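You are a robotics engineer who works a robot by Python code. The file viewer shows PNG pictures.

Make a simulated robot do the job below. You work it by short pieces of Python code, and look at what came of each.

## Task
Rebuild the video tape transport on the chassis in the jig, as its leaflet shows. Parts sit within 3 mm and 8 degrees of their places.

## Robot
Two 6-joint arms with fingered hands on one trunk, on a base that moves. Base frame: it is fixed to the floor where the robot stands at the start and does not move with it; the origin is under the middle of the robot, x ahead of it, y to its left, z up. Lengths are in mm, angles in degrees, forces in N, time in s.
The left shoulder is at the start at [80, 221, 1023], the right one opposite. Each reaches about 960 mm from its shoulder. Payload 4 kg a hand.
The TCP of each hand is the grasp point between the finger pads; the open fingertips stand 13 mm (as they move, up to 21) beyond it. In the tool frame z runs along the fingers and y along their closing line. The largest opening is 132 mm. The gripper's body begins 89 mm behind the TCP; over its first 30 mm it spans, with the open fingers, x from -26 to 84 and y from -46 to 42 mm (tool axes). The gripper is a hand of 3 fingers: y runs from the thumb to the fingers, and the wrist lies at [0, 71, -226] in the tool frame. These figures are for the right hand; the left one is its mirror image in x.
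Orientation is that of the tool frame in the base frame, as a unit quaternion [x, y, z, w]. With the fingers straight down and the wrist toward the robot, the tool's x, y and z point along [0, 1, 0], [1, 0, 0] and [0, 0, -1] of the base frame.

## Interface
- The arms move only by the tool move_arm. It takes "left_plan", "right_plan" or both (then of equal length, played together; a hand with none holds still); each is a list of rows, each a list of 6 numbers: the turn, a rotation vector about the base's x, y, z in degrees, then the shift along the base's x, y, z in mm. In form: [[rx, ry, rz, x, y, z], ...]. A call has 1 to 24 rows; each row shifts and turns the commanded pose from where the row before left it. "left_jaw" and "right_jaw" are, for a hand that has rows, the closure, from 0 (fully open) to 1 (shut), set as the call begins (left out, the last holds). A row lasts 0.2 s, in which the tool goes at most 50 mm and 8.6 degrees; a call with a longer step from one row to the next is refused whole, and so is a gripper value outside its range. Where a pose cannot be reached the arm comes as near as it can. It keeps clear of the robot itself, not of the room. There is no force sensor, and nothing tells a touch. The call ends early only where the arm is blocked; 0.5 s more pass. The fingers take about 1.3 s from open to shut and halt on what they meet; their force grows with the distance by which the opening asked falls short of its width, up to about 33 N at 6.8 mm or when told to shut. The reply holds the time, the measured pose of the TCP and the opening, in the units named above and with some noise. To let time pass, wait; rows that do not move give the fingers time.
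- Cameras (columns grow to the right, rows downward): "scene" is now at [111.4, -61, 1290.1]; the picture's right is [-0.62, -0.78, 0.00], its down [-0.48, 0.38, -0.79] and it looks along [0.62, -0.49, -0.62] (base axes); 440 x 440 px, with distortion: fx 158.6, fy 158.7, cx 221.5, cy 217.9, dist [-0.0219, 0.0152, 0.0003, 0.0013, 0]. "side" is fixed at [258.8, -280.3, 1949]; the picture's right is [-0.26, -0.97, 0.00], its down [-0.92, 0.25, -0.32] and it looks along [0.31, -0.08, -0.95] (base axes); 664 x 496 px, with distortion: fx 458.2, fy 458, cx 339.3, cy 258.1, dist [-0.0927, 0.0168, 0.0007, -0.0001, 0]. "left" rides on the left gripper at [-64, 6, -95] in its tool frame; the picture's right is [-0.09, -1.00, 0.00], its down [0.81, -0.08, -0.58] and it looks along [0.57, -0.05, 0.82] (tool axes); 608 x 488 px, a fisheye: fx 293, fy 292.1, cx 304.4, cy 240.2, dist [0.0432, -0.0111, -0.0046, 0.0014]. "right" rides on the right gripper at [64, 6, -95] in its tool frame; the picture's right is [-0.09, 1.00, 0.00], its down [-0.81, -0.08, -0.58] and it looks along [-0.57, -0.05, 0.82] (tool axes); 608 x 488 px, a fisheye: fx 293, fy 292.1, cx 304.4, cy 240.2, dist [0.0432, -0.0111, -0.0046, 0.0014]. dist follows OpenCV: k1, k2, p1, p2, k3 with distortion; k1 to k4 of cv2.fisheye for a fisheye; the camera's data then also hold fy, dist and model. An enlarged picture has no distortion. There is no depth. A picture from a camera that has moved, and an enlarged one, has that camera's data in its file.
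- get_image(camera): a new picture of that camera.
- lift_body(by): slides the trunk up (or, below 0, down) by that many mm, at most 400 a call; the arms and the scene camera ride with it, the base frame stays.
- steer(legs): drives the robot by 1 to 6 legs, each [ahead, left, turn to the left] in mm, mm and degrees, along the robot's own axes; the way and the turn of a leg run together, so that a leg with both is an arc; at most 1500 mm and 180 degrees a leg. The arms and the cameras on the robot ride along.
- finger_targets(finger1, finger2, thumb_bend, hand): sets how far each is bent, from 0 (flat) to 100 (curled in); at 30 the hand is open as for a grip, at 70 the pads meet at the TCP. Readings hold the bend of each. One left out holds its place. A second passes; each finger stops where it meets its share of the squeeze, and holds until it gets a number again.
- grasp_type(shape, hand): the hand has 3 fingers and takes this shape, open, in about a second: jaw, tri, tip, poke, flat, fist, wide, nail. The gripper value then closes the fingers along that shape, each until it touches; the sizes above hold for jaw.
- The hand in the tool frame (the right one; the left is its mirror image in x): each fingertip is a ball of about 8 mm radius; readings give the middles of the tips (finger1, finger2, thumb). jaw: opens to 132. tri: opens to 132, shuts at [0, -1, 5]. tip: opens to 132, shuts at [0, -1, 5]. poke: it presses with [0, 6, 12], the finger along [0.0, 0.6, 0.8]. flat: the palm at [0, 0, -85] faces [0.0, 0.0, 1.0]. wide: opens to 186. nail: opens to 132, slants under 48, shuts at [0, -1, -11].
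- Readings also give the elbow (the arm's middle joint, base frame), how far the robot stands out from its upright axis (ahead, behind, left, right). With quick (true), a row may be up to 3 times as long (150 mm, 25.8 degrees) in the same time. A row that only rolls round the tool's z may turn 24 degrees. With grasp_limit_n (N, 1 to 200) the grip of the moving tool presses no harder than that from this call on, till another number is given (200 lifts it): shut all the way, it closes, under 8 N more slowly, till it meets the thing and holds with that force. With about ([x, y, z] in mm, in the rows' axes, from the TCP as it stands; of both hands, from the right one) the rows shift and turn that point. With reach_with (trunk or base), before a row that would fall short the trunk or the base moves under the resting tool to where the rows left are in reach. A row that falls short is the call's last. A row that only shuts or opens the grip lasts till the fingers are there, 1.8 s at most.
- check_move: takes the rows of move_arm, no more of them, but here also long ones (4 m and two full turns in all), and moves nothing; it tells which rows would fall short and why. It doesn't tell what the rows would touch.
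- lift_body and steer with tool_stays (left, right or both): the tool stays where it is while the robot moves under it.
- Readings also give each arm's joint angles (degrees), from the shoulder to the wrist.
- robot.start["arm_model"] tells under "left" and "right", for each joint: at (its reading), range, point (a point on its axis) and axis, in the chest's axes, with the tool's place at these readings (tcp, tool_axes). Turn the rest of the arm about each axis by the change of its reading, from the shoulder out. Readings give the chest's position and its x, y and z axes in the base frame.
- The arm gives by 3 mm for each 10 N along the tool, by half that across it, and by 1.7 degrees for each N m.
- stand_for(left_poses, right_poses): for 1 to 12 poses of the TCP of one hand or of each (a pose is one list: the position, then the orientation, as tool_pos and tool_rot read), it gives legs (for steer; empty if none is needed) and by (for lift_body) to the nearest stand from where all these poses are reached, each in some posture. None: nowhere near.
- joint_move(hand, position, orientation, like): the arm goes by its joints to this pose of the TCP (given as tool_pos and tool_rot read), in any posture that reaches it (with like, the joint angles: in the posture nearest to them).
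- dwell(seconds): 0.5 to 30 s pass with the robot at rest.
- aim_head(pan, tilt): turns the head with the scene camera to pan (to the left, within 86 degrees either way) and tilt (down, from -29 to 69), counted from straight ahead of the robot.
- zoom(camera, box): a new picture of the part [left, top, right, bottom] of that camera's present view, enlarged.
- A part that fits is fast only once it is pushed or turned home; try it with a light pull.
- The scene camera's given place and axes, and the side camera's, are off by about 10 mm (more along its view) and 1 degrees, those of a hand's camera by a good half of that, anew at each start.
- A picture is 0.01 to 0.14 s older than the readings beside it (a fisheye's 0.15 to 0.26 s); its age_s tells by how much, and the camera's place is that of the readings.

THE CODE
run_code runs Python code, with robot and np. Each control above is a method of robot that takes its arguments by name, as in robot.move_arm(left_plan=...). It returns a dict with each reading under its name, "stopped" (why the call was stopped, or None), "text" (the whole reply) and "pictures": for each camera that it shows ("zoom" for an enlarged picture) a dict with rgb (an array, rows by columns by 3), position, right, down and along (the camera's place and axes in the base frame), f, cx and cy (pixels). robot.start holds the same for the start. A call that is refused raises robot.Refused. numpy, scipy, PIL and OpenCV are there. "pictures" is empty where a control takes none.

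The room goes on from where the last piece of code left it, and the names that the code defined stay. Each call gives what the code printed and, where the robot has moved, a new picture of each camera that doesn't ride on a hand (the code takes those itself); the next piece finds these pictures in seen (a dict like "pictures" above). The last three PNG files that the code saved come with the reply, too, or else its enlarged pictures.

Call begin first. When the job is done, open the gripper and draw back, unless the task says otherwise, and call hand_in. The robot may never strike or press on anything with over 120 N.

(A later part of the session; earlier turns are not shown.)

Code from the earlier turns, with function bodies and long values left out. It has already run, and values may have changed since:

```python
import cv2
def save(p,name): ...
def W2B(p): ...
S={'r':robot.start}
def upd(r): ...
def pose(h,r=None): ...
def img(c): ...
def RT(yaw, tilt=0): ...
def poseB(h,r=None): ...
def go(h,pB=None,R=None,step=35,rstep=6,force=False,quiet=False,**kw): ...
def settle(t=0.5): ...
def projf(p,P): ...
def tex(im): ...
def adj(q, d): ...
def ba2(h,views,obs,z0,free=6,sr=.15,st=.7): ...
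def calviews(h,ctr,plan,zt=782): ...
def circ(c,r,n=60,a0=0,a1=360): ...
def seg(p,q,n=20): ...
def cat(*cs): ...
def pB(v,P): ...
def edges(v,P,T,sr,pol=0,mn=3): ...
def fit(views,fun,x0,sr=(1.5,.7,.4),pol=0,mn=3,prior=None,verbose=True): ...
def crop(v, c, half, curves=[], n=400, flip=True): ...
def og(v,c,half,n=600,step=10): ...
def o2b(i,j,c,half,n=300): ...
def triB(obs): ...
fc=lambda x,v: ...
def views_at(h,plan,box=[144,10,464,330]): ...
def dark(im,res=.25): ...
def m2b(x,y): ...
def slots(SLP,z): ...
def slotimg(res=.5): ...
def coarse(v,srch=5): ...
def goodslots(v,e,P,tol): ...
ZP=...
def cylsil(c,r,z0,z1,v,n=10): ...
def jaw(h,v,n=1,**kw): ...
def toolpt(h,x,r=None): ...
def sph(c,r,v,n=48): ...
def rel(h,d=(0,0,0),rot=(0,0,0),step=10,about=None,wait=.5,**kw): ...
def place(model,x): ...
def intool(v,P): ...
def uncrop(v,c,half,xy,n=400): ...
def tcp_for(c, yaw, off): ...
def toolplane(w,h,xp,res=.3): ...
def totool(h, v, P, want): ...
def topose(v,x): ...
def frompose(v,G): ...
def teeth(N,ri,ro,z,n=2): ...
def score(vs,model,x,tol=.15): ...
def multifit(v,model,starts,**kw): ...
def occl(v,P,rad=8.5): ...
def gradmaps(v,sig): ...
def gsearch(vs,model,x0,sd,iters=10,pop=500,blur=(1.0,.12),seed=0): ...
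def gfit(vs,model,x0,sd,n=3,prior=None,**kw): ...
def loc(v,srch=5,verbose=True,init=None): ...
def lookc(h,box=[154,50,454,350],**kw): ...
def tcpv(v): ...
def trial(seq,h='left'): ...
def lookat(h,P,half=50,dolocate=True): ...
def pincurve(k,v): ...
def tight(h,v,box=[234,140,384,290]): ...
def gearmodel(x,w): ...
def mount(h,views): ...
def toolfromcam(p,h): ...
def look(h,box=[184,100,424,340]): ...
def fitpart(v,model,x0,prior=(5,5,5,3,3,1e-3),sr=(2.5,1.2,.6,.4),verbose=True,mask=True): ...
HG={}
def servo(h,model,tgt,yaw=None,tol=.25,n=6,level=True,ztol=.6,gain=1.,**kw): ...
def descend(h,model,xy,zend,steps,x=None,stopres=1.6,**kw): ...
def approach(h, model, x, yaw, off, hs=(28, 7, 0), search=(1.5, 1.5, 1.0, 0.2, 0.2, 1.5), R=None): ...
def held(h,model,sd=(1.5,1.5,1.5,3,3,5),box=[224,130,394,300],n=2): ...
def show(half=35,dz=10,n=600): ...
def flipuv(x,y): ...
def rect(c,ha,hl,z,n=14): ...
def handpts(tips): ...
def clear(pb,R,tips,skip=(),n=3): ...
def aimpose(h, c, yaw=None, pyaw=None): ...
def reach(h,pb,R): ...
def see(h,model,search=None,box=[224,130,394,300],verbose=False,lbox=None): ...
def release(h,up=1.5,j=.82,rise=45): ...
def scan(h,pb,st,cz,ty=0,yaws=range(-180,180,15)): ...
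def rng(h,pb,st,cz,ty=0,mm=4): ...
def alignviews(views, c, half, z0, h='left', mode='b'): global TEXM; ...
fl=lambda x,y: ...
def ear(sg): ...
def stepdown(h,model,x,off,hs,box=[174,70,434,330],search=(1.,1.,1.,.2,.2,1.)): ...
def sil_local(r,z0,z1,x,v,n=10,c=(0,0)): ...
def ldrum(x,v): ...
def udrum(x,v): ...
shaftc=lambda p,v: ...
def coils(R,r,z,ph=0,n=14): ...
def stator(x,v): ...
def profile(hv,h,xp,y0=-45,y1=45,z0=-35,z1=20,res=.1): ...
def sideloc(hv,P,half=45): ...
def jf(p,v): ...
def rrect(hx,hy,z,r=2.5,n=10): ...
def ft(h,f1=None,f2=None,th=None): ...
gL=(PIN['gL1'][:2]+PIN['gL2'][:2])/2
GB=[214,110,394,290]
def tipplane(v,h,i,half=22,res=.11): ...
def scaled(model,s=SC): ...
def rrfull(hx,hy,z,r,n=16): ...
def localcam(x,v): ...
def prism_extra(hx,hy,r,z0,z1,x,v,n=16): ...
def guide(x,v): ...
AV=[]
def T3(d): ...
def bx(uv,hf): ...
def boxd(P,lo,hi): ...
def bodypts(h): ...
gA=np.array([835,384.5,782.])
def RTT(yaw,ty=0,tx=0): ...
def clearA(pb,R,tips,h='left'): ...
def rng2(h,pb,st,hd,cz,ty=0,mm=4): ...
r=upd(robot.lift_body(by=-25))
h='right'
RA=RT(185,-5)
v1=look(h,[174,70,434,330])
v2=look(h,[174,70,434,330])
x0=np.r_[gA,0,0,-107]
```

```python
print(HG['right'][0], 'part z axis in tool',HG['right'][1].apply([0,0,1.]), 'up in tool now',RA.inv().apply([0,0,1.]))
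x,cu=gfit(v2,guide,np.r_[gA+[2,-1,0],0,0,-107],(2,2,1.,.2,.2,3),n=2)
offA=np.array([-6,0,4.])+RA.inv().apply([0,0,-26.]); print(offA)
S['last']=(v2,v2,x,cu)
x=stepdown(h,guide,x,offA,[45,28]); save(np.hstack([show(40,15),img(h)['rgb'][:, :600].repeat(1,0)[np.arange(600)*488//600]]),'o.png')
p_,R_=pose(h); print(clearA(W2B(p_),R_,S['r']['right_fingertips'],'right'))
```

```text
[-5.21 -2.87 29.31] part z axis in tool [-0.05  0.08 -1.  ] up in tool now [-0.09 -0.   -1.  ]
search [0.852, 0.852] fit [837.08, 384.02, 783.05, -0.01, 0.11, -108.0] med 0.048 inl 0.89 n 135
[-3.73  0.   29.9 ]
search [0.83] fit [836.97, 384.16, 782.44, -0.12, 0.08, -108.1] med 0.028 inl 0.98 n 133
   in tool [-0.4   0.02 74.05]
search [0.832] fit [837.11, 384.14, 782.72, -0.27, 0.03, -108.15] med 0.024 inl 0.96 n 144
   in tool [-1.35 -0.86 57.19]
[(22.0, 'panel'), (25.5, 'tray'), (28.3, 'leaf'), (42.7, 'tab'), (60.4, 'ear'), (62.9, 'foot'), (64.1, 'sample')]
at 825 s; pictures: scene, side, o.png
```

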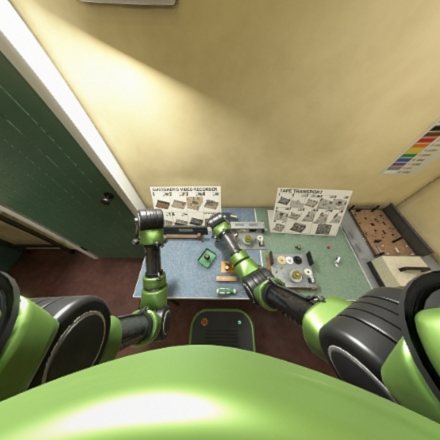

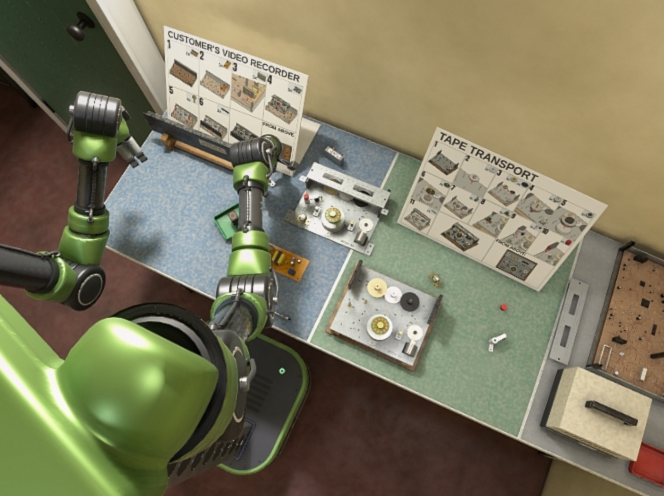

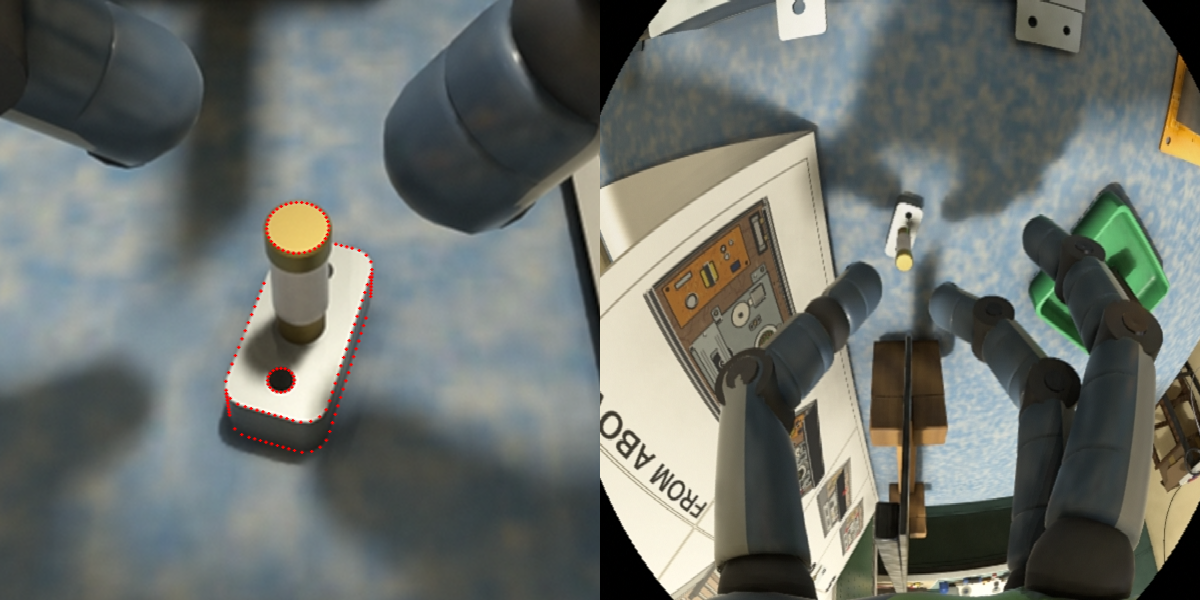

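```python
x=stepdown(h,guide,x,offA,[12,3,0],box=GB)
for i in range(3):
    e=intool(S['last'][0],x[:3])-offA; print('err',e.round(2))
    if np.hypot(e[0],e[1])<.35: break
    x=stepdown(h,guide,x,offA+e*.3,[0],box=GB)
save(np.hstack([show(30,15),cv2.resize(img(h)['rgb'],(748,600))]),'o.png')
p_,R_=pose(h); print(clearA(W2B(p_),R_,S['r']['right_fingertips'],'right'))
```

```text
search [0.872] fit [837.24, 383.18, 782.73, -0.37, 0.04, -108.09] med 0.027 inl 1.00 n 147
   in tool [-2.14  0.87 41.88]
search [0.851] fit [835.66, 383.87, 782.59, -0.44, 0.15, -108.15] med 0.026 inl 1.00 n 142
   in tool [-3.37 -0.54 33.29]
search [0.86] fit [836.33, 383.43, 781.99, -0.44, 0.13, -108.02] med 0.027 inl 0.99 n 143
   in tool [-4.16  0.31 30.47]
err [-0.43  0.31  0.57]
search [0.858] fit [836.21, 384.94, 781.65, -0.46, 0.19, -108.07] med 0.026 inl 0.99 n 141
   in tool [-3.6   0.28 29.51]
err [ 0.13  0.28 -0.39]
[(14.5, 'leaf'), (16.0, 'tab'), (16.2, 'panel'), (18.4, 'tray'), (40.1, 'sample'), (49.8, 'ear'), (63.0, 'foot')]
at 830 s; pictures: scene, side, o.png
```

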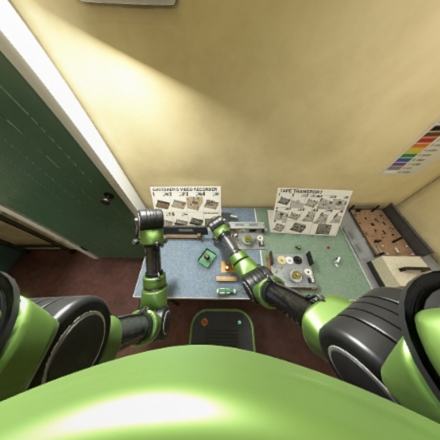

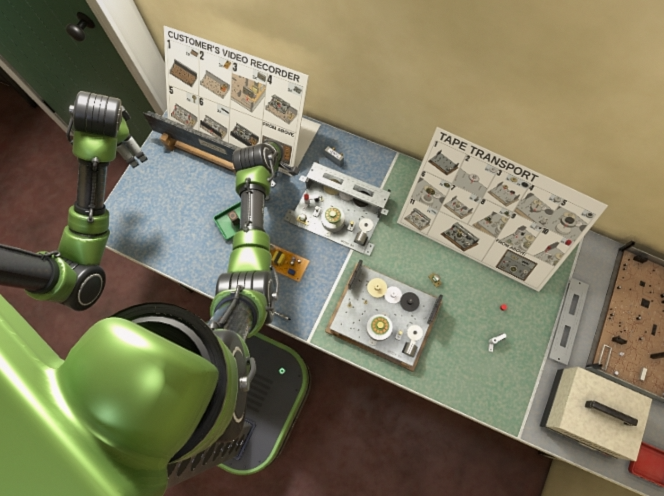

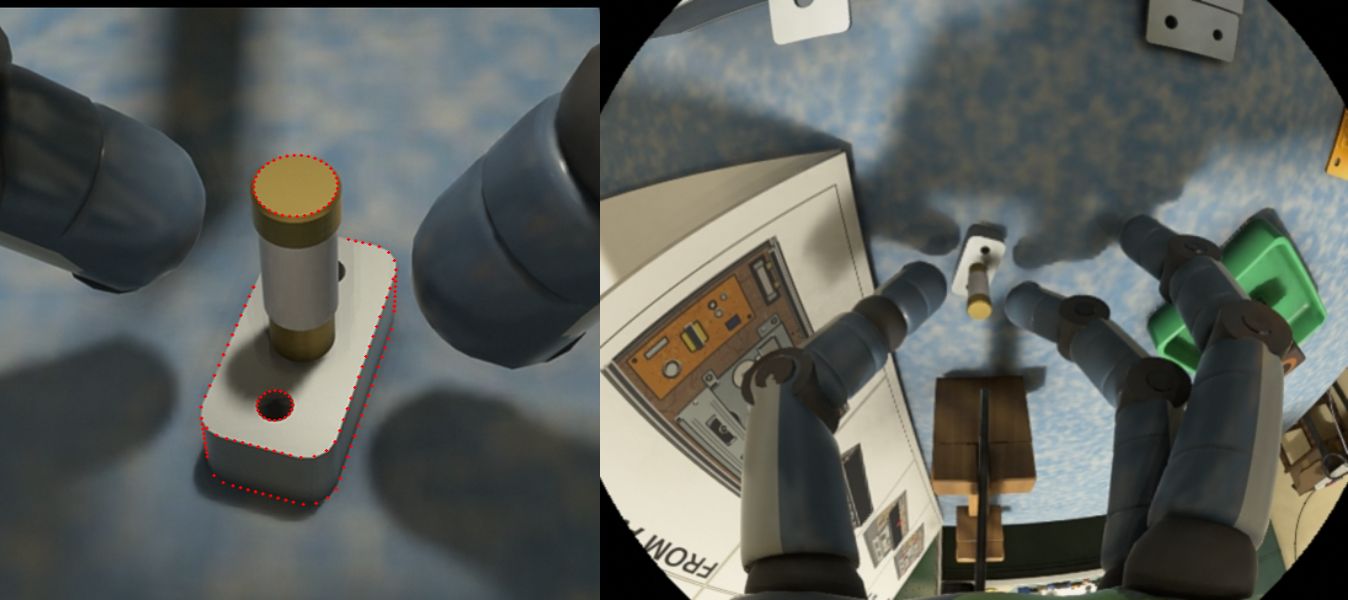

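```python
ft(h,None,68.5,68.5); settle(1); x=held(h,guide,(.7,.7,.5,1.5,1.5,3),GB)
ft(h,None,70.6,70.6); settle(1); x=held(h,guide,(.7,.7,.5,2,2,4),GB); i1=show(30,15)
rel(h,[0,0,4],step=2); x=held(h,guide,(1,1,1.5,4,4,5),GB); save(np.hstack([i1,show(30,15)]),'o.png')
```

```text
tips [[12.4, 57.1, 4.9], [-12.7, 13.0, 5.0], [0.5, -12.7, 4.2]] [40.0, 67.0, 68.0]
search [0.805, 0.805] fit [836.19, 384.94, 781.71, -0.53, 0.22, -108.0] med 0.029 inl 0.99 n 123
   in tool [-3.6   0.3  29.55] w 55.4 [[12.4, 57.1, 4.9], [-12.0, 10.7, 4.9], [0.5, -12.7, 4.2]]
   tips [[12.4, 57.1, 4.9], [-11.5, 8.4, 6.2], [-0.2, -9.4, 5.2]] [40.0, 69.0, 70.0]
search [0.788, 0.788] fit [836.94, 384.73, 781.58, -0.66, 0.18, -116.92] med 0.029 inl 1.00 n 109
   in tool [-3.32 -0.43 29.56] w 52.0 [[12.4, 57.1, 4.9], [-11.5, 8.4, 6.2], [-0.2, -9.5, 3.5]]
search [0.862, 0.862] fit [836.37, 383.07, 785.62, -0.1, -0.29, -117.26] med 0.035 inl 1.00 n 131
   in tool [-3.39 -0.61 29.33] w 52.0 [[12.4, 57.1, 4.9], [-11.5, 8.4, 6.2], [-0.2, -9.5, 3.5]]
at 835 s; pictures: scene, side, o.png
```

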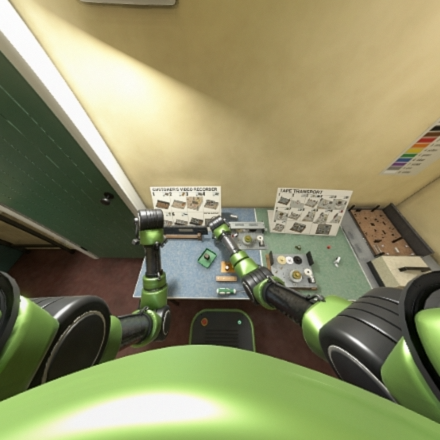

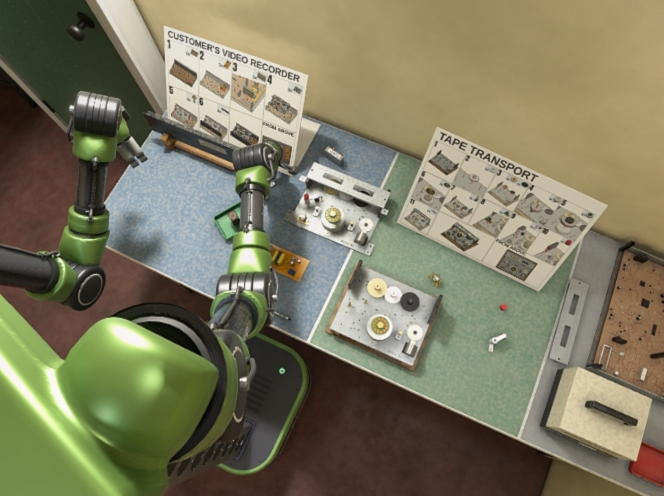

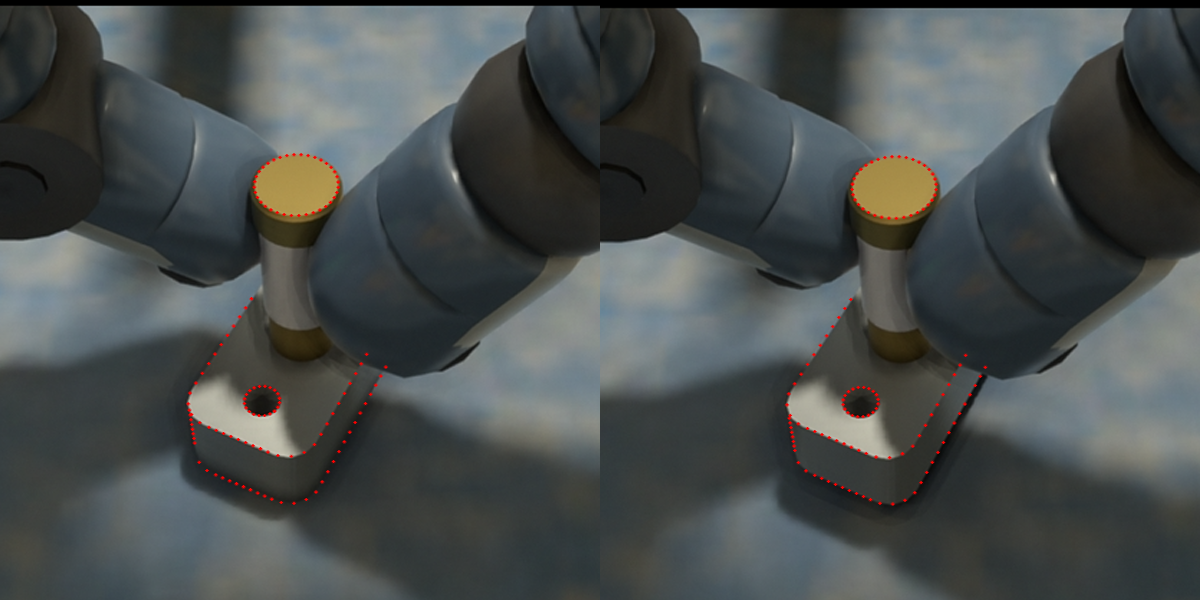

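```python
for st in ((198,-39),(198,0),(198,40)):
    for cz in (1447,1472):
        print(st,cz,[rng('left',p_,st,cz) for p_ in ([600,390,812],[600,390,920],[gL[0],gL[1],843],[gL[0],gL[1],925],[700,335,812])])
for p_ in ([600,390,812],[700,340,850],[600,390,850]): print(p_,[(y,(reach('right',p_,RT(y,-5)) or [None])[0]) for y in (150,165,175,185,195)])
sd=img('side'); save(og(sd,[650,330,782],220,n=880,step=40),'o.png')
```

```text
(198, -39) 1447 [[(-260, -155), (-135, -35)], [(-235, -160), (-135, -60)], [(-270, -220), (-200, -105)], [(-270, -225), (-200, -125)], [(-270, -170), (-150, -40)]]
(198, -39) 1472 [[(-270, -155), (-140, -25)], [(-240, -160), (-135, -55)], [(-270, -220), (-200, -100)], [(-270, -225), (-200, -120)], [(-270, -170), (-150, -25)]]
(198, 0) 1447 [[(-265, -165), (-145, -40)], [(-240, -165), (-140, -65)], [(-270, -225), (-205, -110)], [(-270, -230), (-205, -130)], [(-270, -175), (-155, -45)]]
(198, 0) 1472 [[(-270, -160), (-145, -35)], [(-245, -165), (-140, -60)], [(-270, -225), (-205, -105)], [(-270, -230), (-205, -125)], [(-270, -175), (-155, -35)]]
(198, 40) 1447 [[(-270, -170), (-150, -45)], [(-245, -170), (-145, -70)], [(-270, -230), (-210, -115)], [(-270, -235), (-210, -130)], [(-270, -180), (-160, -50)]]
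(198, 40) 1472 [[(-270, -170), (-150, -40)], [(-250, -170), (-145, -65)], [(-270, -230), (-210, -105)], [(-270, -230), (-210, -125)], [(-270, -180), (-160, -40)]]
[600, 390, 812] [(150, 32), (165, 43), (175, 49), (185, 46), (195, 33)]
[700, 340, 850] [(150, 38), (165, 47), (175, 38), (185, 25), (195, 12)]
[600, 390, 850] [(150, 27), (165, 37), (175, 44), (185, 43), (195, 30)]
at 835 s; pictures: o.png
```

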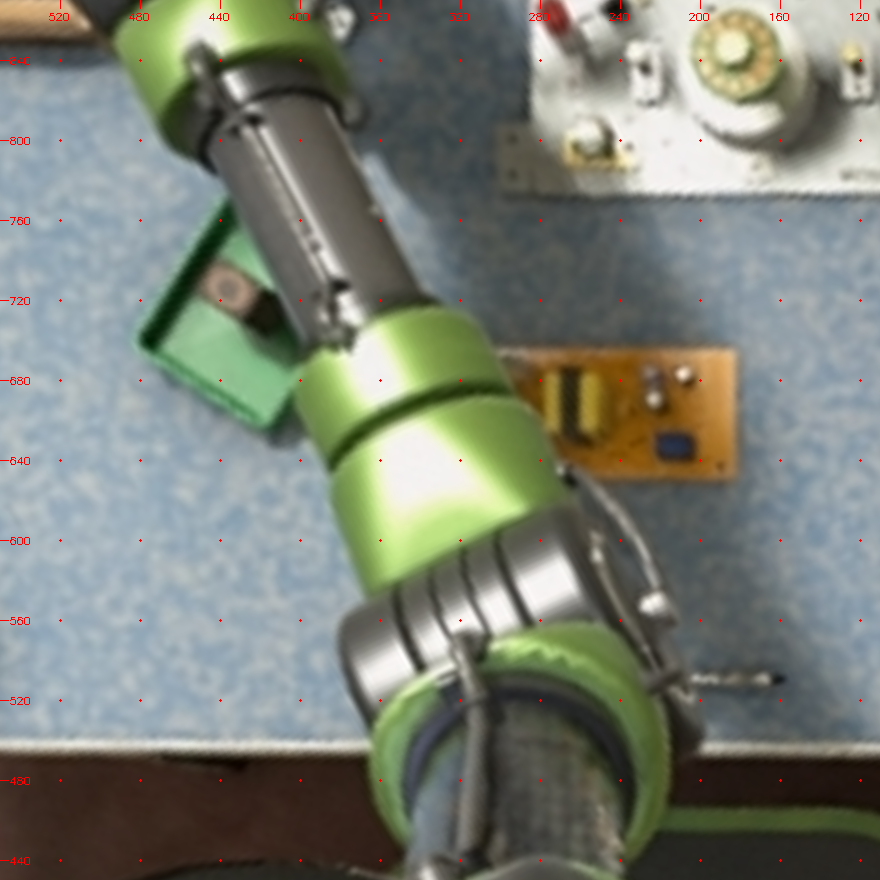

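```python
save(np.hstack([og(AV[4],[720,340,782],130,n=600,step=20),og(AV[4],[720,340,812],130,n=600,step=20)]),'o.png')
```

```text
at 835 s; pictures: o.png
```

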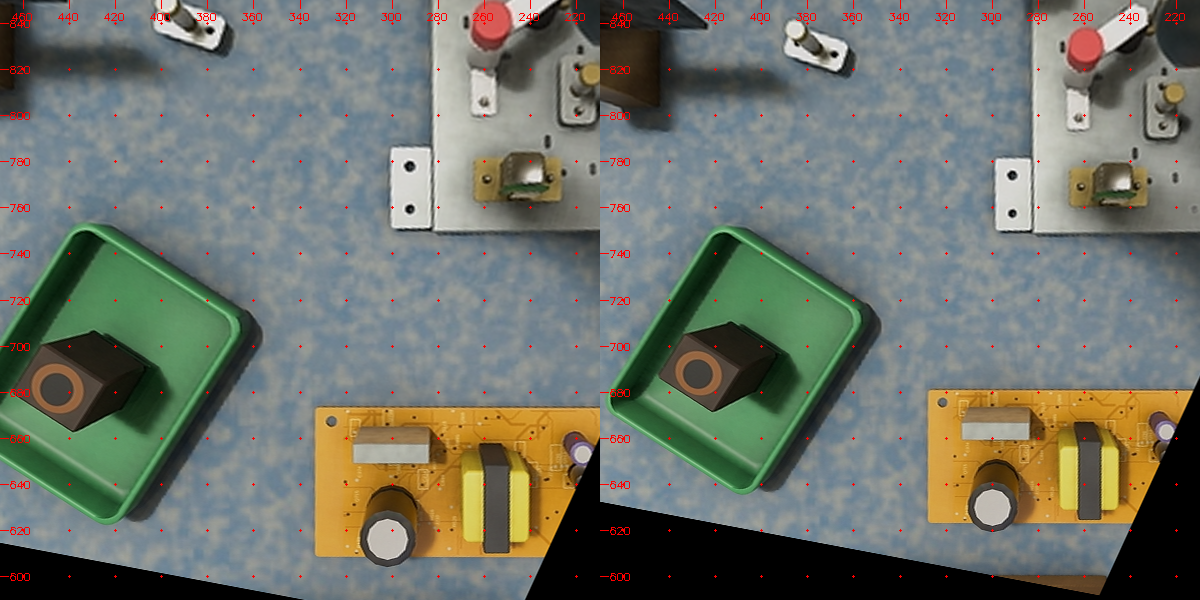

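```python
rel(h,[-25,-12,6],step=4,wait=0); rel(h,[-20,-12,30],step=6)
x=held(h,guide,(1,1,1.5,3,3,5),GB)
rel(h,[-200,0,0],step=12,wait=0); rel(h,[-20,55,0],step=10)
x=held(h,guide,(1,1,1.5,3,3,5),GB); print(x.round(1))
save(np.hstack([show(30,15),cv2.resize(img(h)['rgb'],(748,600))]),'o.png')
```

```text
search [0.873, 0.872] fit [792.34, 358.38, 822.19, -0.24, -0.23, -117.08] med 0.037 inl 0.99 n 130
   in tool [-3.55 -0.62 29.57] w 52.0 [[12.4, 57.1, 4.9], [-11.5, 8.4, 6.2], [-0.2, -9.5, 3.5]]
search [0.861, 0.861] fit [571.54, 414.06, 822.8, -0.16, -0.31, -117.34] med 0.034 inl 1.00 n 119
   in tool [-3.55 -0.62 29.53] w 52.0 [[12.4, 57.1, 4.9], [-11.5, 8.4, 6.2], [-0.2, -9.5, 3.5]]
[ 571.5  414.1  822.8   -0.2   -0.3 -117.3]
at 845 s; pictures: scene, side, o.png
```

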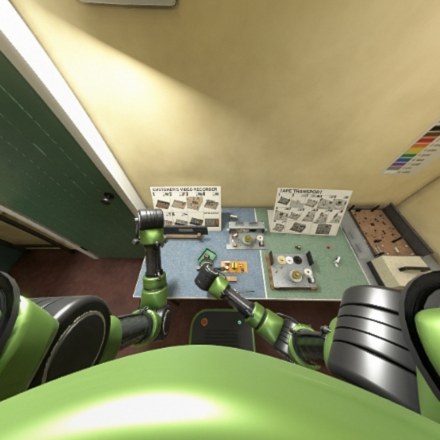

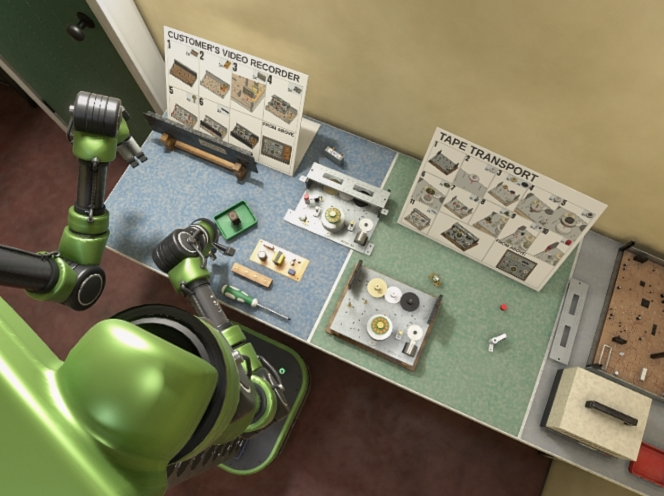

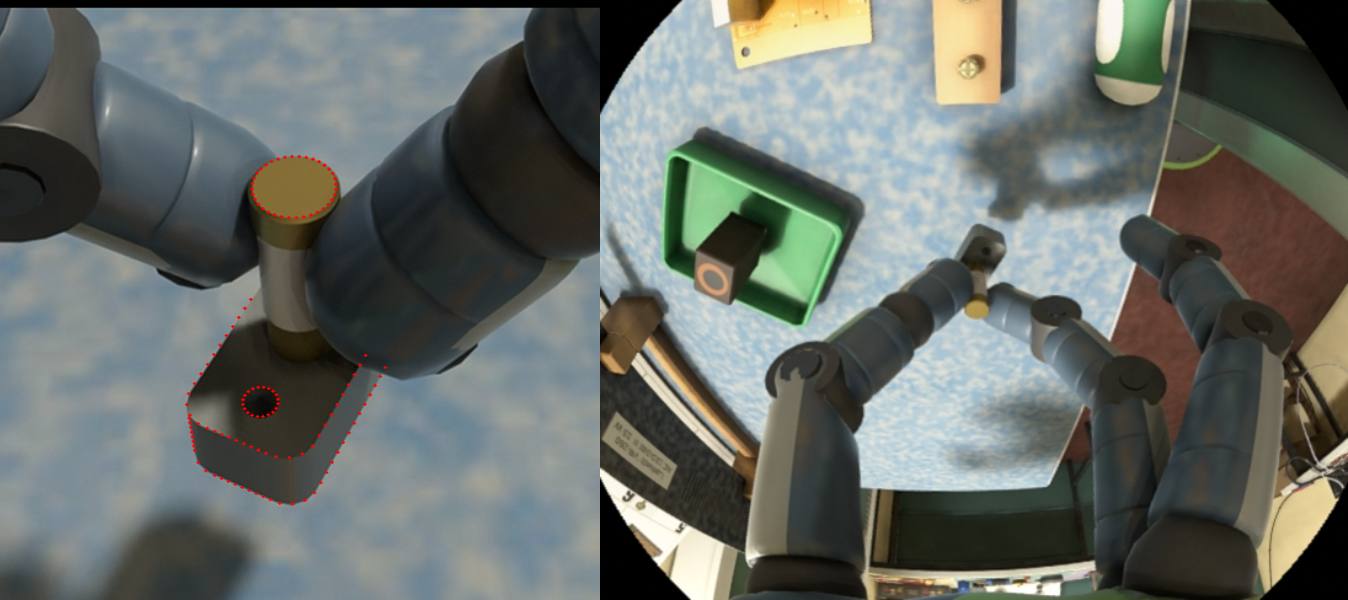

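```python
rel(h,[0,0,-36],step=6); x=held(h,guide,(.7,.7,1,2,2,3),GB)
for i in range(4):
    dz=min(2,x[2]-781.3)
    if dz<.3: break
    z0=HG[h][0][2]; rel(h,[0,0,-dz],step=1.5); x=held(h,guide,(.7,.7,1,2,2,3),GB)
    if HG[h][0][2]<z0-.35: break
save(show(30,15),'o.png')
```

```text
search [0.829, 0.829] fit [571.91, 413.99, 787.83, -0.18, -0.36, -117.69] med 0.038 inl 1.00 n 125
   in tool [-3.42 -0.65 29.36] w 52.0 [[12.4, 57.1, 4.9], [-11.5, 8.4, 6.2], [-0.2, -9.5, 3.5]]
search [0.823, 0.822] fit [572.49, 414.32, 785.63, -0.17, -0.34, -117.66] med 0.036 inl 1.00 n 124
   in tool [-3.42 -0.66 29.34] w 52.0 [[12.4, 57.1, 4.9], [-11.5, 8.4, 6.2], [-0.2, -9.5, 3.5]]
search [0.823, 0.822] fit [571.25, 413.79, 782.78, -0.18, -0.32, -117.62] med 0.041 inl 1.00 n 128
   in tool [-3.44 -0.64 29.37] w 52.0 [[12.4, 57.1, 4.9], [-11.5, 8.4, 6.2], [-0.2, -9.5, 3.5]]
search [0.779, 0.779] fit [571.83, 413.03, 781.61, -0.76, 0.08, -117.36] med 0.033 inl 1.00 n 106
   in tool [-3.3  -0.42 29.21] w 51.9 [[12.4, 57.1, 4.9], [-12.3, 8.4, 4.7], [-0.2, -9.5, 3.5]]
search [0.785, 0.784] fit [571.77, 413.17, 781.57, -0.8, 0.03, -117.29] med 0.033 inl 1.00 n 105
   in tool [-3.3  -0.49 29.14] w 51.4 [[12.4, 57.1, 4.9], [-12.3, 8.4, 4.7], [-0.2, -9.5, 3.5]]
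at 852 s; pictures: scene, side, o.png
```

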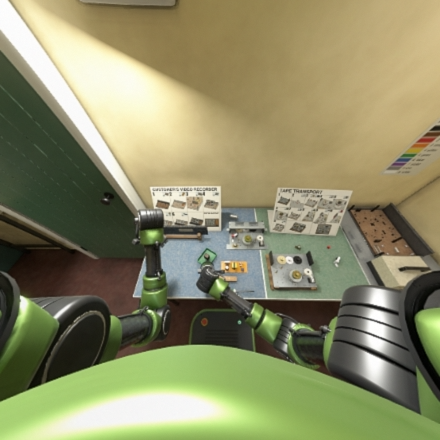

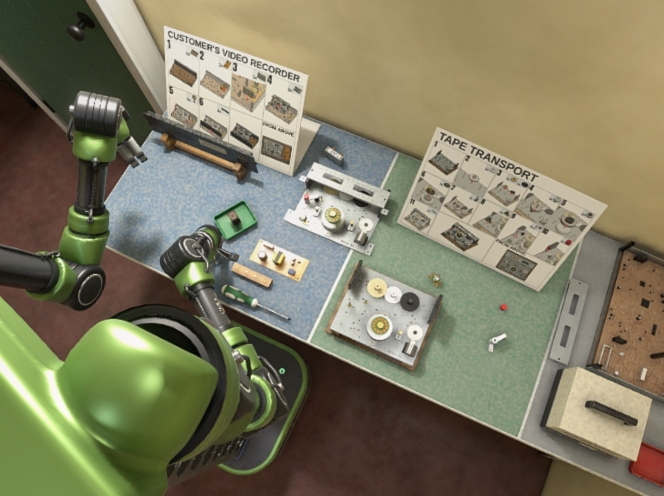

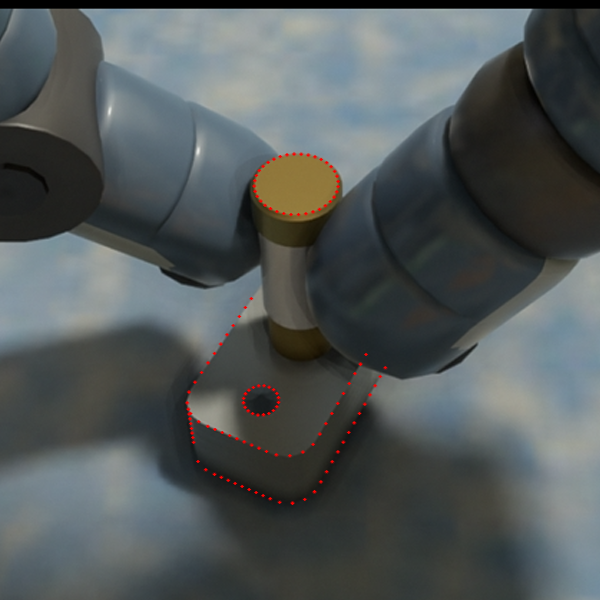

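```python
rel(h,[0,0,.4],wait=0); ft(h,None,64,64.5); settle(2); x=held(h,guide,(1,1,.5,1,1,8),GB); XA=x.copy()
rel(h,[0,0,45],step=8,wait=0); rel(h,[0,0,100],step=25)
v=look(h); x,cu=gfit(v,guide,XA,(2,2,1,.2,.2,3),n=1); save(crop(v,x[:3]+[0,0,15],40,[cu]),'o.png'); XA=x.copy()
robot.grasp_type(shape='jaw',hand='right'); jaw(h,.7)
go(h,[720,60,1010],160); go(h,[700,0,1010],150)
r=upd(robot.steer(legs=[[-38,0,0],[0,-334,0]])); print(r['robot x, y, heading'],W2B([*r['robot x, y, heading'][:2],0]),r['chest position'],poseB('left'),poseB('right'))
```

```text
tips [[12.4, 57.1, 4.9], [-11.9, 16.1, 4.6], [0.5, -18.7, 4.2]] [40.0, 65.0, 64.0]
search [0.825, 0.824] fit [571.84, 413.36, 781.83, -0.46, 0.0, -115.91] med 0.039 inl 0.96 n 145
   in tool [-3.32 -0.62 28.47] w 61.9 [[12.4, 57.1, 4.9], [-11.0, 17.8, 5.2], [0.5, -18.7, 4.2]]
search [0.861] fit [571.39, 413.89, 783.47, -0.34, 0.08, -115.88] med 0.046 inl 0.89 n 149
right at [ 719.7   58.2 1011.4] yaw 160.1 tilt 0.2 w 40.9 mg 5
right at [ 700.4    2.7 1009.4] yaw 149.8 tilt 0.1 w 40.9 mg 5
[146.5, -132.8, -39.4] [197.53  -8.94   0.  ] [150.2, -133.4, 1448.0] (array([ 641.41,  287.54, 1036.8 ]), np.float64(-119.87716998165124), np.float64(0.2561593012242458)) (array([ 663.7 , -337.75, 1009.5 ]), np.float64(149.63614301436374), np.float64(0.2561699262549162))
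at 869 s; pictures: scene, side, o.png
```

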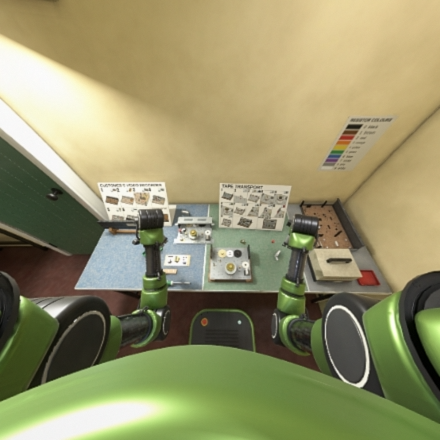

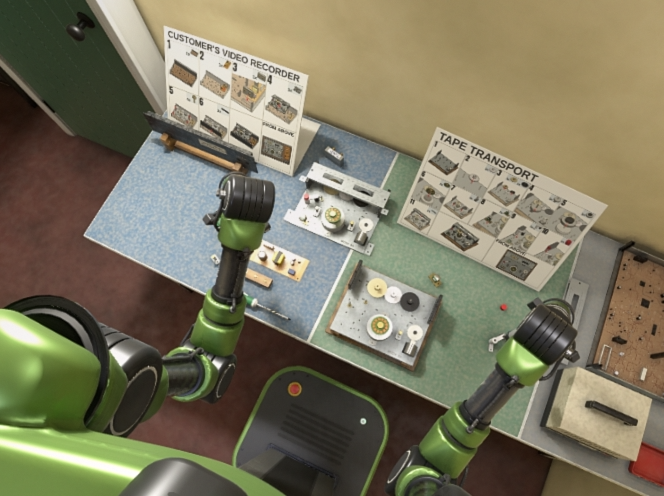

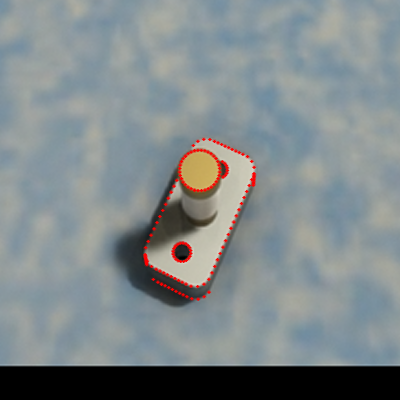

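```python
h='left'; r=upd(robot.lift_body(by=24))
tc=[[-12,57,5],[12,8.4,5.5],[0,-9.5,4]]; to=[[-12,57,5],[12,14,5.5],[0,-15,4]]
for yaw in (-165,-170,-175,-180,-185,-190,-195,-200):
    for ty in (0,5):
        R=RT(yaw,ty); pb=np.r_[gL,ZP+26]-W2B(R.apply([6,0,4])); print(yaw,ty,clear(pb,R,tc,('gL1','gL2')),clear(pb,R,to,('gL1','gL2'),2),(reach(h,pb,R) or [None])[0])
print(RT(-180,5).inv().apply([0,0,1.]))
```

```text
-165 0 [(2.2, 'ldrum'), (10.6, 'stator'), (11.9, 'capstan')] [(1.9, 'ldrum'), (9.7, 'capstan')] 43
-165 5 [(2.8, 'ldrum'), (11.7, 'stator'), (12.4, 'capstan')] [(2.6, 'ldrum'), (10.1, 'capstan')] 45
-170 0 [(3.6, 'ldrum'), (10.6, 'capstan'), (12.5, 'stator')] [(3.8, 'ldrum'), (8.2, 'capstan')] 46
-170 5 [(4.3, 'ldrum'), (10.8, 'capstan'), (13.3, 'stator')] [(4.1, 'ldrum'), (8.4, 'capstan')] 45
-175 0 [(5.1, 'ldrum'), (9.5, 'capstan'), (14.1, 'stator')] [(5.4, 'ldrum'), (7.0, 'capstan')] 46
-175 5 [(5.4, 'ldrum'), (9.5, 'capstan'), (14.4, 'plate')] [(5.3, 'ldrum'), (7.0, 'capstan')] 44
-180 0 [(6.3, 'ldrum'), (8.8, 'capstan'), (15.3, 'stator')] [(6.1, 'capstan'), (6.7, 'ldrum')] 41
-180 5 [(6.2, 'ldrum'), (8.6, 'capstan'), (14.4, 'plate')] [(5.9, 'capstan'), (6.6, 'ldrum')] 40
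-185 0 [(7.1, 'ldrum'), (8.4, 'capstan'), (15.5, 'plate')] [(5.7, 'capstan'), (8.0, 'ldrum')] 35
-185 5 [(7.0, 'ldrum'), (7.9, 'capstan'), (14.4, 'plate')] [(5.3, 'capstan'), (7.9, 'ldrum')] 33
-190 0 [(7.9, 'ldrum'), (8.4, 'capstan'), (14.1, 'h1')] [(5.8, 'capstan'), (9.3, 'ldrum')] 28
-190 5 [(7.7, 'capstan'), (7.8, 'ldrum'), (13.2, 'h1')] [(5.1, 'capstan'), (9.2, 'ldrum')] 26
-195 0 [(8.7, 'capstan'), (8.7, 'ldrum'), (10.9, 'h1')] [(6.2, 'capstan'), (10.6, 'ldrum')] 22
-195 5 [(7.9, 'capstan'), (8.6, 'ldrum'), (9.9, 'h1')] [(5.4, 'capstan'), (9.9, 'h1')] 18
-200 0 [(8.5, 'h1'), (9.3, 'capstan'), (9.6, 'ldrum')] [(7.0, 'capstan'), (8.5, 'h1')] 14
-200 5 [(7.3, 'h1'), (8.4, 'capstan'), (9.5, 'ldrum')] [(6.1, 'capstan'), (7.3, 'h1')] 11
[ 0.09  0.   -1.  ]
at 870 s; pictures: scene, side
```

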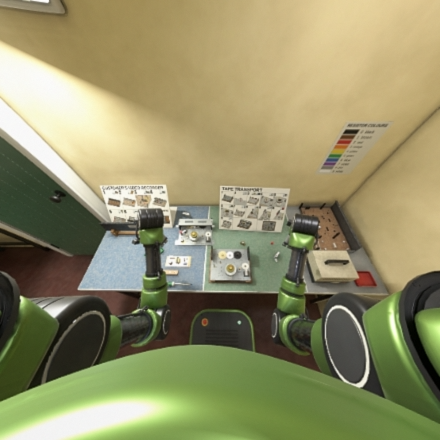

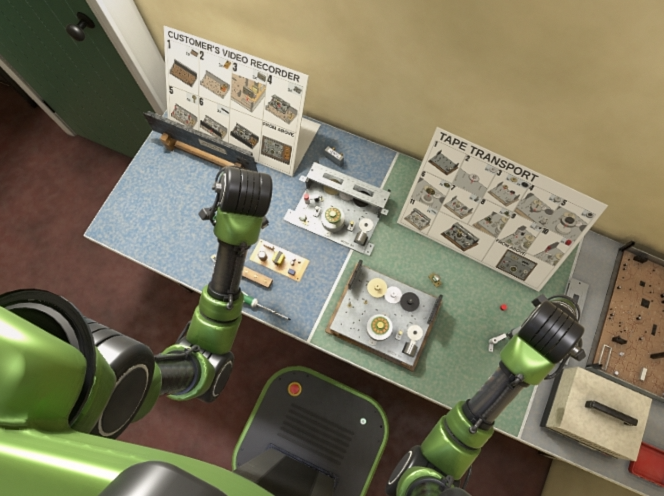

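```python
RL=RT(-117,5); offL=np.array([6,0,4.])+RL.inv().apply([0,0,-26.]); print(offL)
jaw(h,.75,grasp_limit_n=6)
go(h,[600,380,960],RL); go(h,XA[:3]-W2B(RL.apply(offL))+[0,0,70],RL); ft(h,40,64.5,65.5); settle(3)
v=look(h,[174,70,434,330]); x,cu=gfit(v,guide,np.r_[XA[:2],782,0,0,XA[5]],(4,4,1.,.2,.2,3),n=3); S['last']=(v,v,x,cu); i0=show(40,15)
x=stepdown(h,guide,x,offL,[40,22]); save(np.hstack([i0,show(40,15)]),'o.png')
```

```text
[ 3.73  0.   29.9 ]
left at [599.6 379.5 961.3] yaw -116.9 tilt 4.9 w 32.4 mg 17
left at [565.6 416.9 883.7] yaw -117.0 tilt 5.1 w 32.4 mg 27
   tips [[-12.4, 44.4, 7.1], [12.2, 18.4, 5.3], [0.0, -17.2, 4.3]] [47.0, 64.0, 65.0]
search [0.863, 0.863, 0.863] fit [570.64, 415.55, 782.2, 0.04, 0.24, -116.13] med 0.059 inl 0.94 n 161
search [0.881] fit [570.51, 414.55, 783.0, 0.21, 0.23, -116.06] med 0.047 inl 0.99 n 160
   in tool [ 0.42  1.33 68.5 ]
search [0.876] fit [570.19, 414.58, 783.08, 0.18, 0.28, -116.12] med 0.043 inl 0.97 n 160
   in tool [ 1.53 -0.38 51.66]
at 883 s; pictures: scene, side, o.png
```

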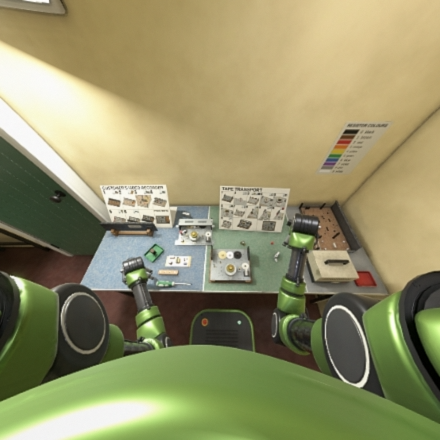

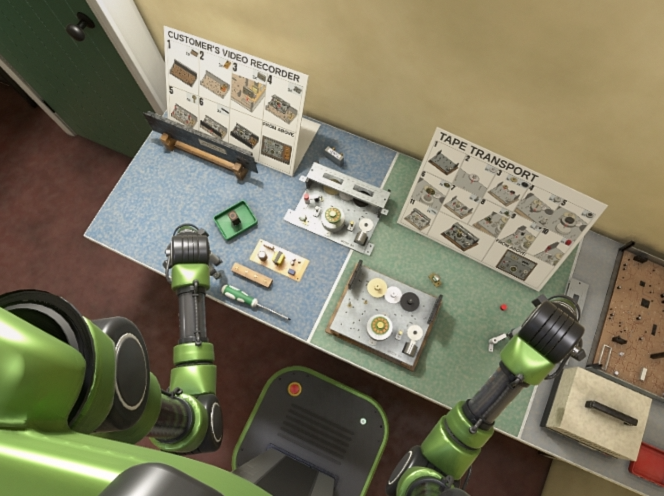

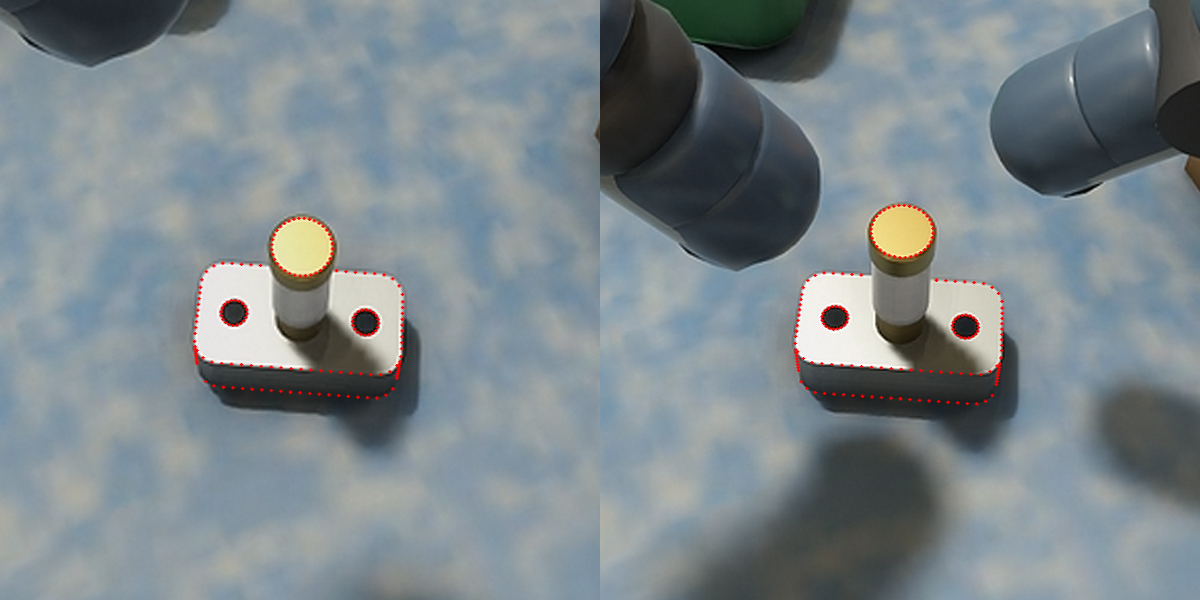

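```python
jaw('right',.75); ft('right',40,64.5,65.5); settle(3)
vr=look('right',GB); vl=look('left',GB)
def tplane(v,z,half=30,n=600,mir=1):
    g=(np.arange(n)-(n-1)/2)*2*half/n; Xx,Yy=np.meshgrid(g,g,indexing='ij'); P=np.stack([mir*Xx,Yy,np.full_like(Xx,z)],-1).reshape(-1,3)
    p,R=v['tool']; uv=projf(v,p+R.apply(P)).reshape(n,n,2).astype(np.float32); return cv2.remap(v['rgb'],uv[...,0],uv[...,1],cv2.INTER_CUBIC)
a_=tplane(vr,5); b_=tplane(vl,5,mir=-1)
def ed(im): return cv2.Canny(cv2.GaussianBlur(im,(0,0),1.5),12,30)>0
c_=b_.copy(); c_[ed(a_)]=(255,0,0)
save(np.hstack([a_,c_]),'o.png'); print(S['r']['left_fingertips'],S['r']['right_fingertips'])
```

```text
   tips [[11.6, 45.0, 9.2], [-12.6, 17.5, 4.6], [0.2, -18.4, 3.4]] [47.0, 64.0, 64.0]
[[-12.1, 57.4, 4.7], [12.2, 18.4, 5.3], [0.0, -17.2, 4.3]] [[12.3, 56.9, 5.2], [-12.6, 17.5, 4.6], [0.2, -18.4, 3.4]]
at 888 s; pictures: scene, side, o.png
```

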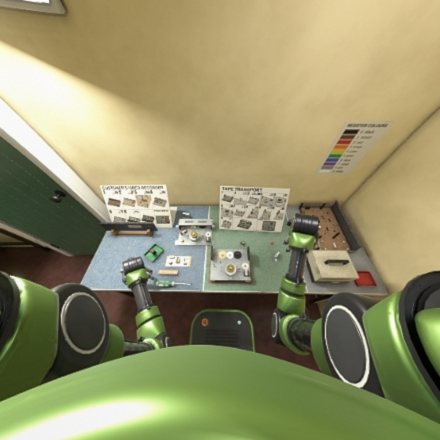

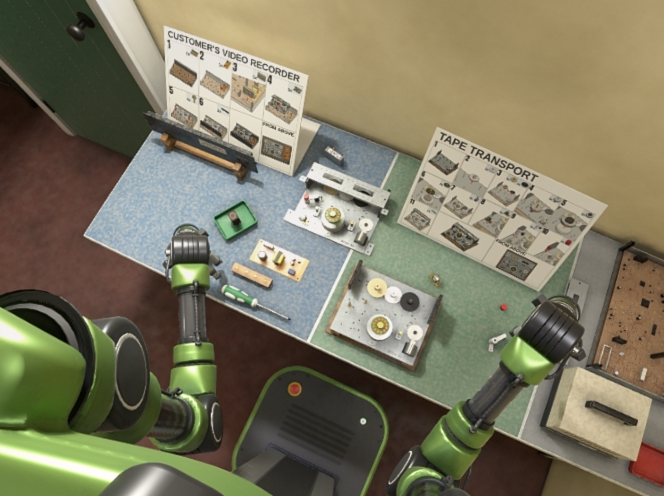

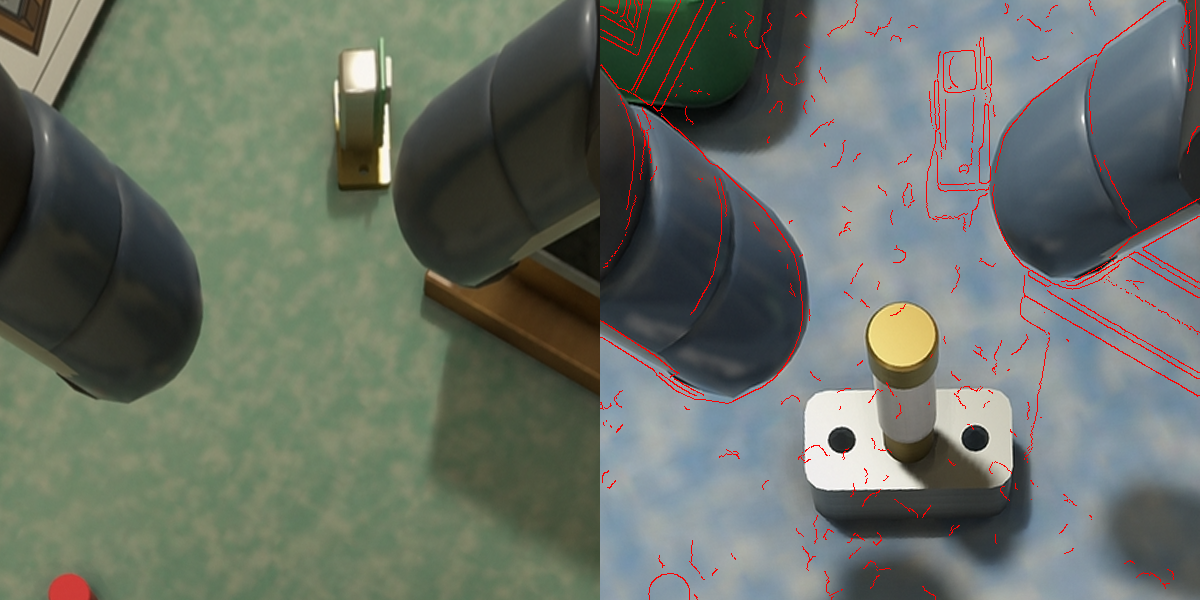

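```python
offL=np.array([6.5,-.2,4.])+RL.inv().apply([0,0,-26.])
x=stepdown(h,guide,x,offL,[10,3,0],box=GB)
for i in range(4):
    e=intool(S['last'][0],x[:3])-offL; print('err',e.round(2))
    if np.hypot(e[0],e[1])<.3: break
    x=stepdown(h,guide,x,offL+e*.3,[0],box=GB)
ft(h,None,68.5,68.5); settle(1); x=held(h,guide,(.7,.7,.5,1.5,1.5,3),GB)
save(tplane(S['last'][0],5,mir=-1),'o.png')
```

```text
search [0.867] fit [570.25, 414.29, 781.96, 0.15, 0.36, -116.32] med 0.043 inl 0.99 n 150
   in tool [ 3.69 -0.97 39.45]
search [0.819] fit [571.46, 414.5, 783.35, 0.23, 0.38, -116.09] med 0.046 inl 1.00 n 147
   in tool [ 3.48 -0.57 32.45]
search [0.855] fit [570.79, 415.08, 782.56, 0.15, 0.42, -115.97] med 0.039 inl 1.00 n 144
   in tool [ 4.29  0.31 29.92]
err [0.06 0.51 0.01]
search [0.859] fit [570.84, 415.13, 782.53, 0.2, 0.4, -115.98] med 0.041 inl 1.00 n 144
   in tool [ 4.32  0.23 29.95]
err [0.08 0.43 0.04]
search [0.86] fit [570.8, 415.08, 782.57, 0.16, 0.42, -116.04] med 0.038 inl 1.00 n 144
   in tool [ 4.47  0.25 29.42]
err [ 0.24  0.45 -0.48]
search [0.864] fit [570.49, 414.13, 782.0, 0.11, 0.58, -116.02] med 0.047 inl 1.00 n 139
   in tool [ 4.27 -0.81 29.94]
err [ 0.03 -0.61  0.03]
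search [0.854] fit [570.37, 414.18, 782.04, 0.08, 0.62, -116.05] med 0.034 inl 1.00 n 140
   in tool [ 4.23 -0.74 29.9 ]
   tips [[-12.1, 57.4, 4.7], [12.0, 13.1, 4.4], [-0.7, -12.1, 4.4]] [40.0, 67.0, 68.0]
search [0.814, 0.814] fit [570.42, 414.14, 782.07, 0.13, 0.58, -116.03] med 0.028 inl 0.99 n 113
   in tool [ 4.2  -0.78 29.86] w 55.9 [[-12.1, 57.4, 4.7], [12.1, 12.0, 5.2], [-0.7, -12.1, 4.4]]
at 897 s; pictures: scene, side, o.png
```

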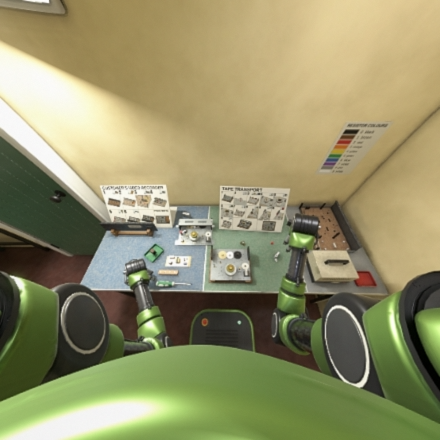

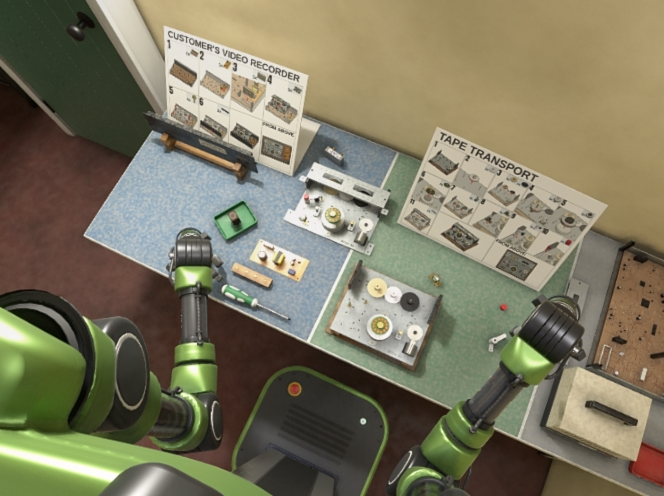

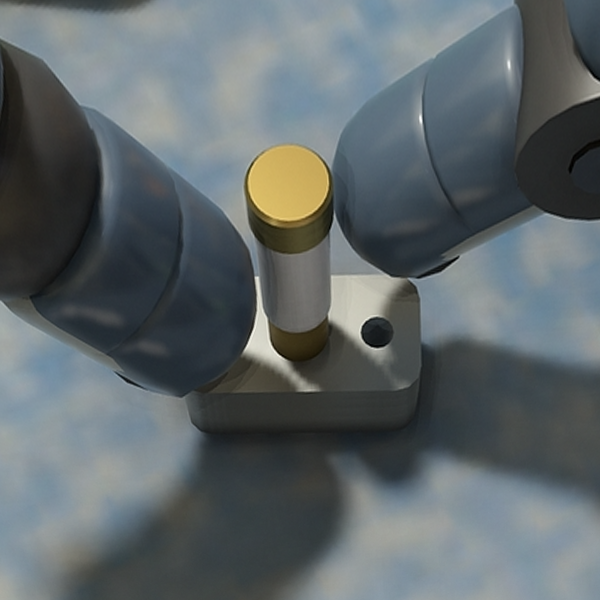

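```python
ft(h,None,70.6,70.6); settle(1); x=held(h,guide,(.7,.7,.5,2,2,6),GB); i1=show(30,15)
rel(h,[0,0,4],step=2); x=held(h,guide,(1,1,1.5,4,4,5),GB); save(np.hstack([i1,show(30,15)]),'o.png')
```

```text
tips [[-12.1, 57.4, 4.7], [11.7, 9.3, 5.3], [0.1, -7.4, 3.7]] [40.0, 69.0, 70.0]
search [0.805, 0.804] fit [570.23, 414.4, 782.33, 1.3, 0.81, -113.4] med 0.037 inl 1.00 n 128
   in tool [ 4.1  -0.5  29.77] w 51.7 [[-12.1, 57.4, 4.7], [11.7, 9.3, 5.3], [0.1, -7.4, 3.7]]
search [0.847, 0.847] fit [571.02, 414.91, 786.77, 1.44, 0.91, -113.36] med 0.038 inl 1.00 n 132
   in tool [ 4.06 -0.49 29.81] w 51.7 [[-12.1, 57.4, 4.7], [11.7, 9.3, 5.3], [0.1, -7.4, 3.7]]
at 901 s; pictures: scene, side, o.png
```

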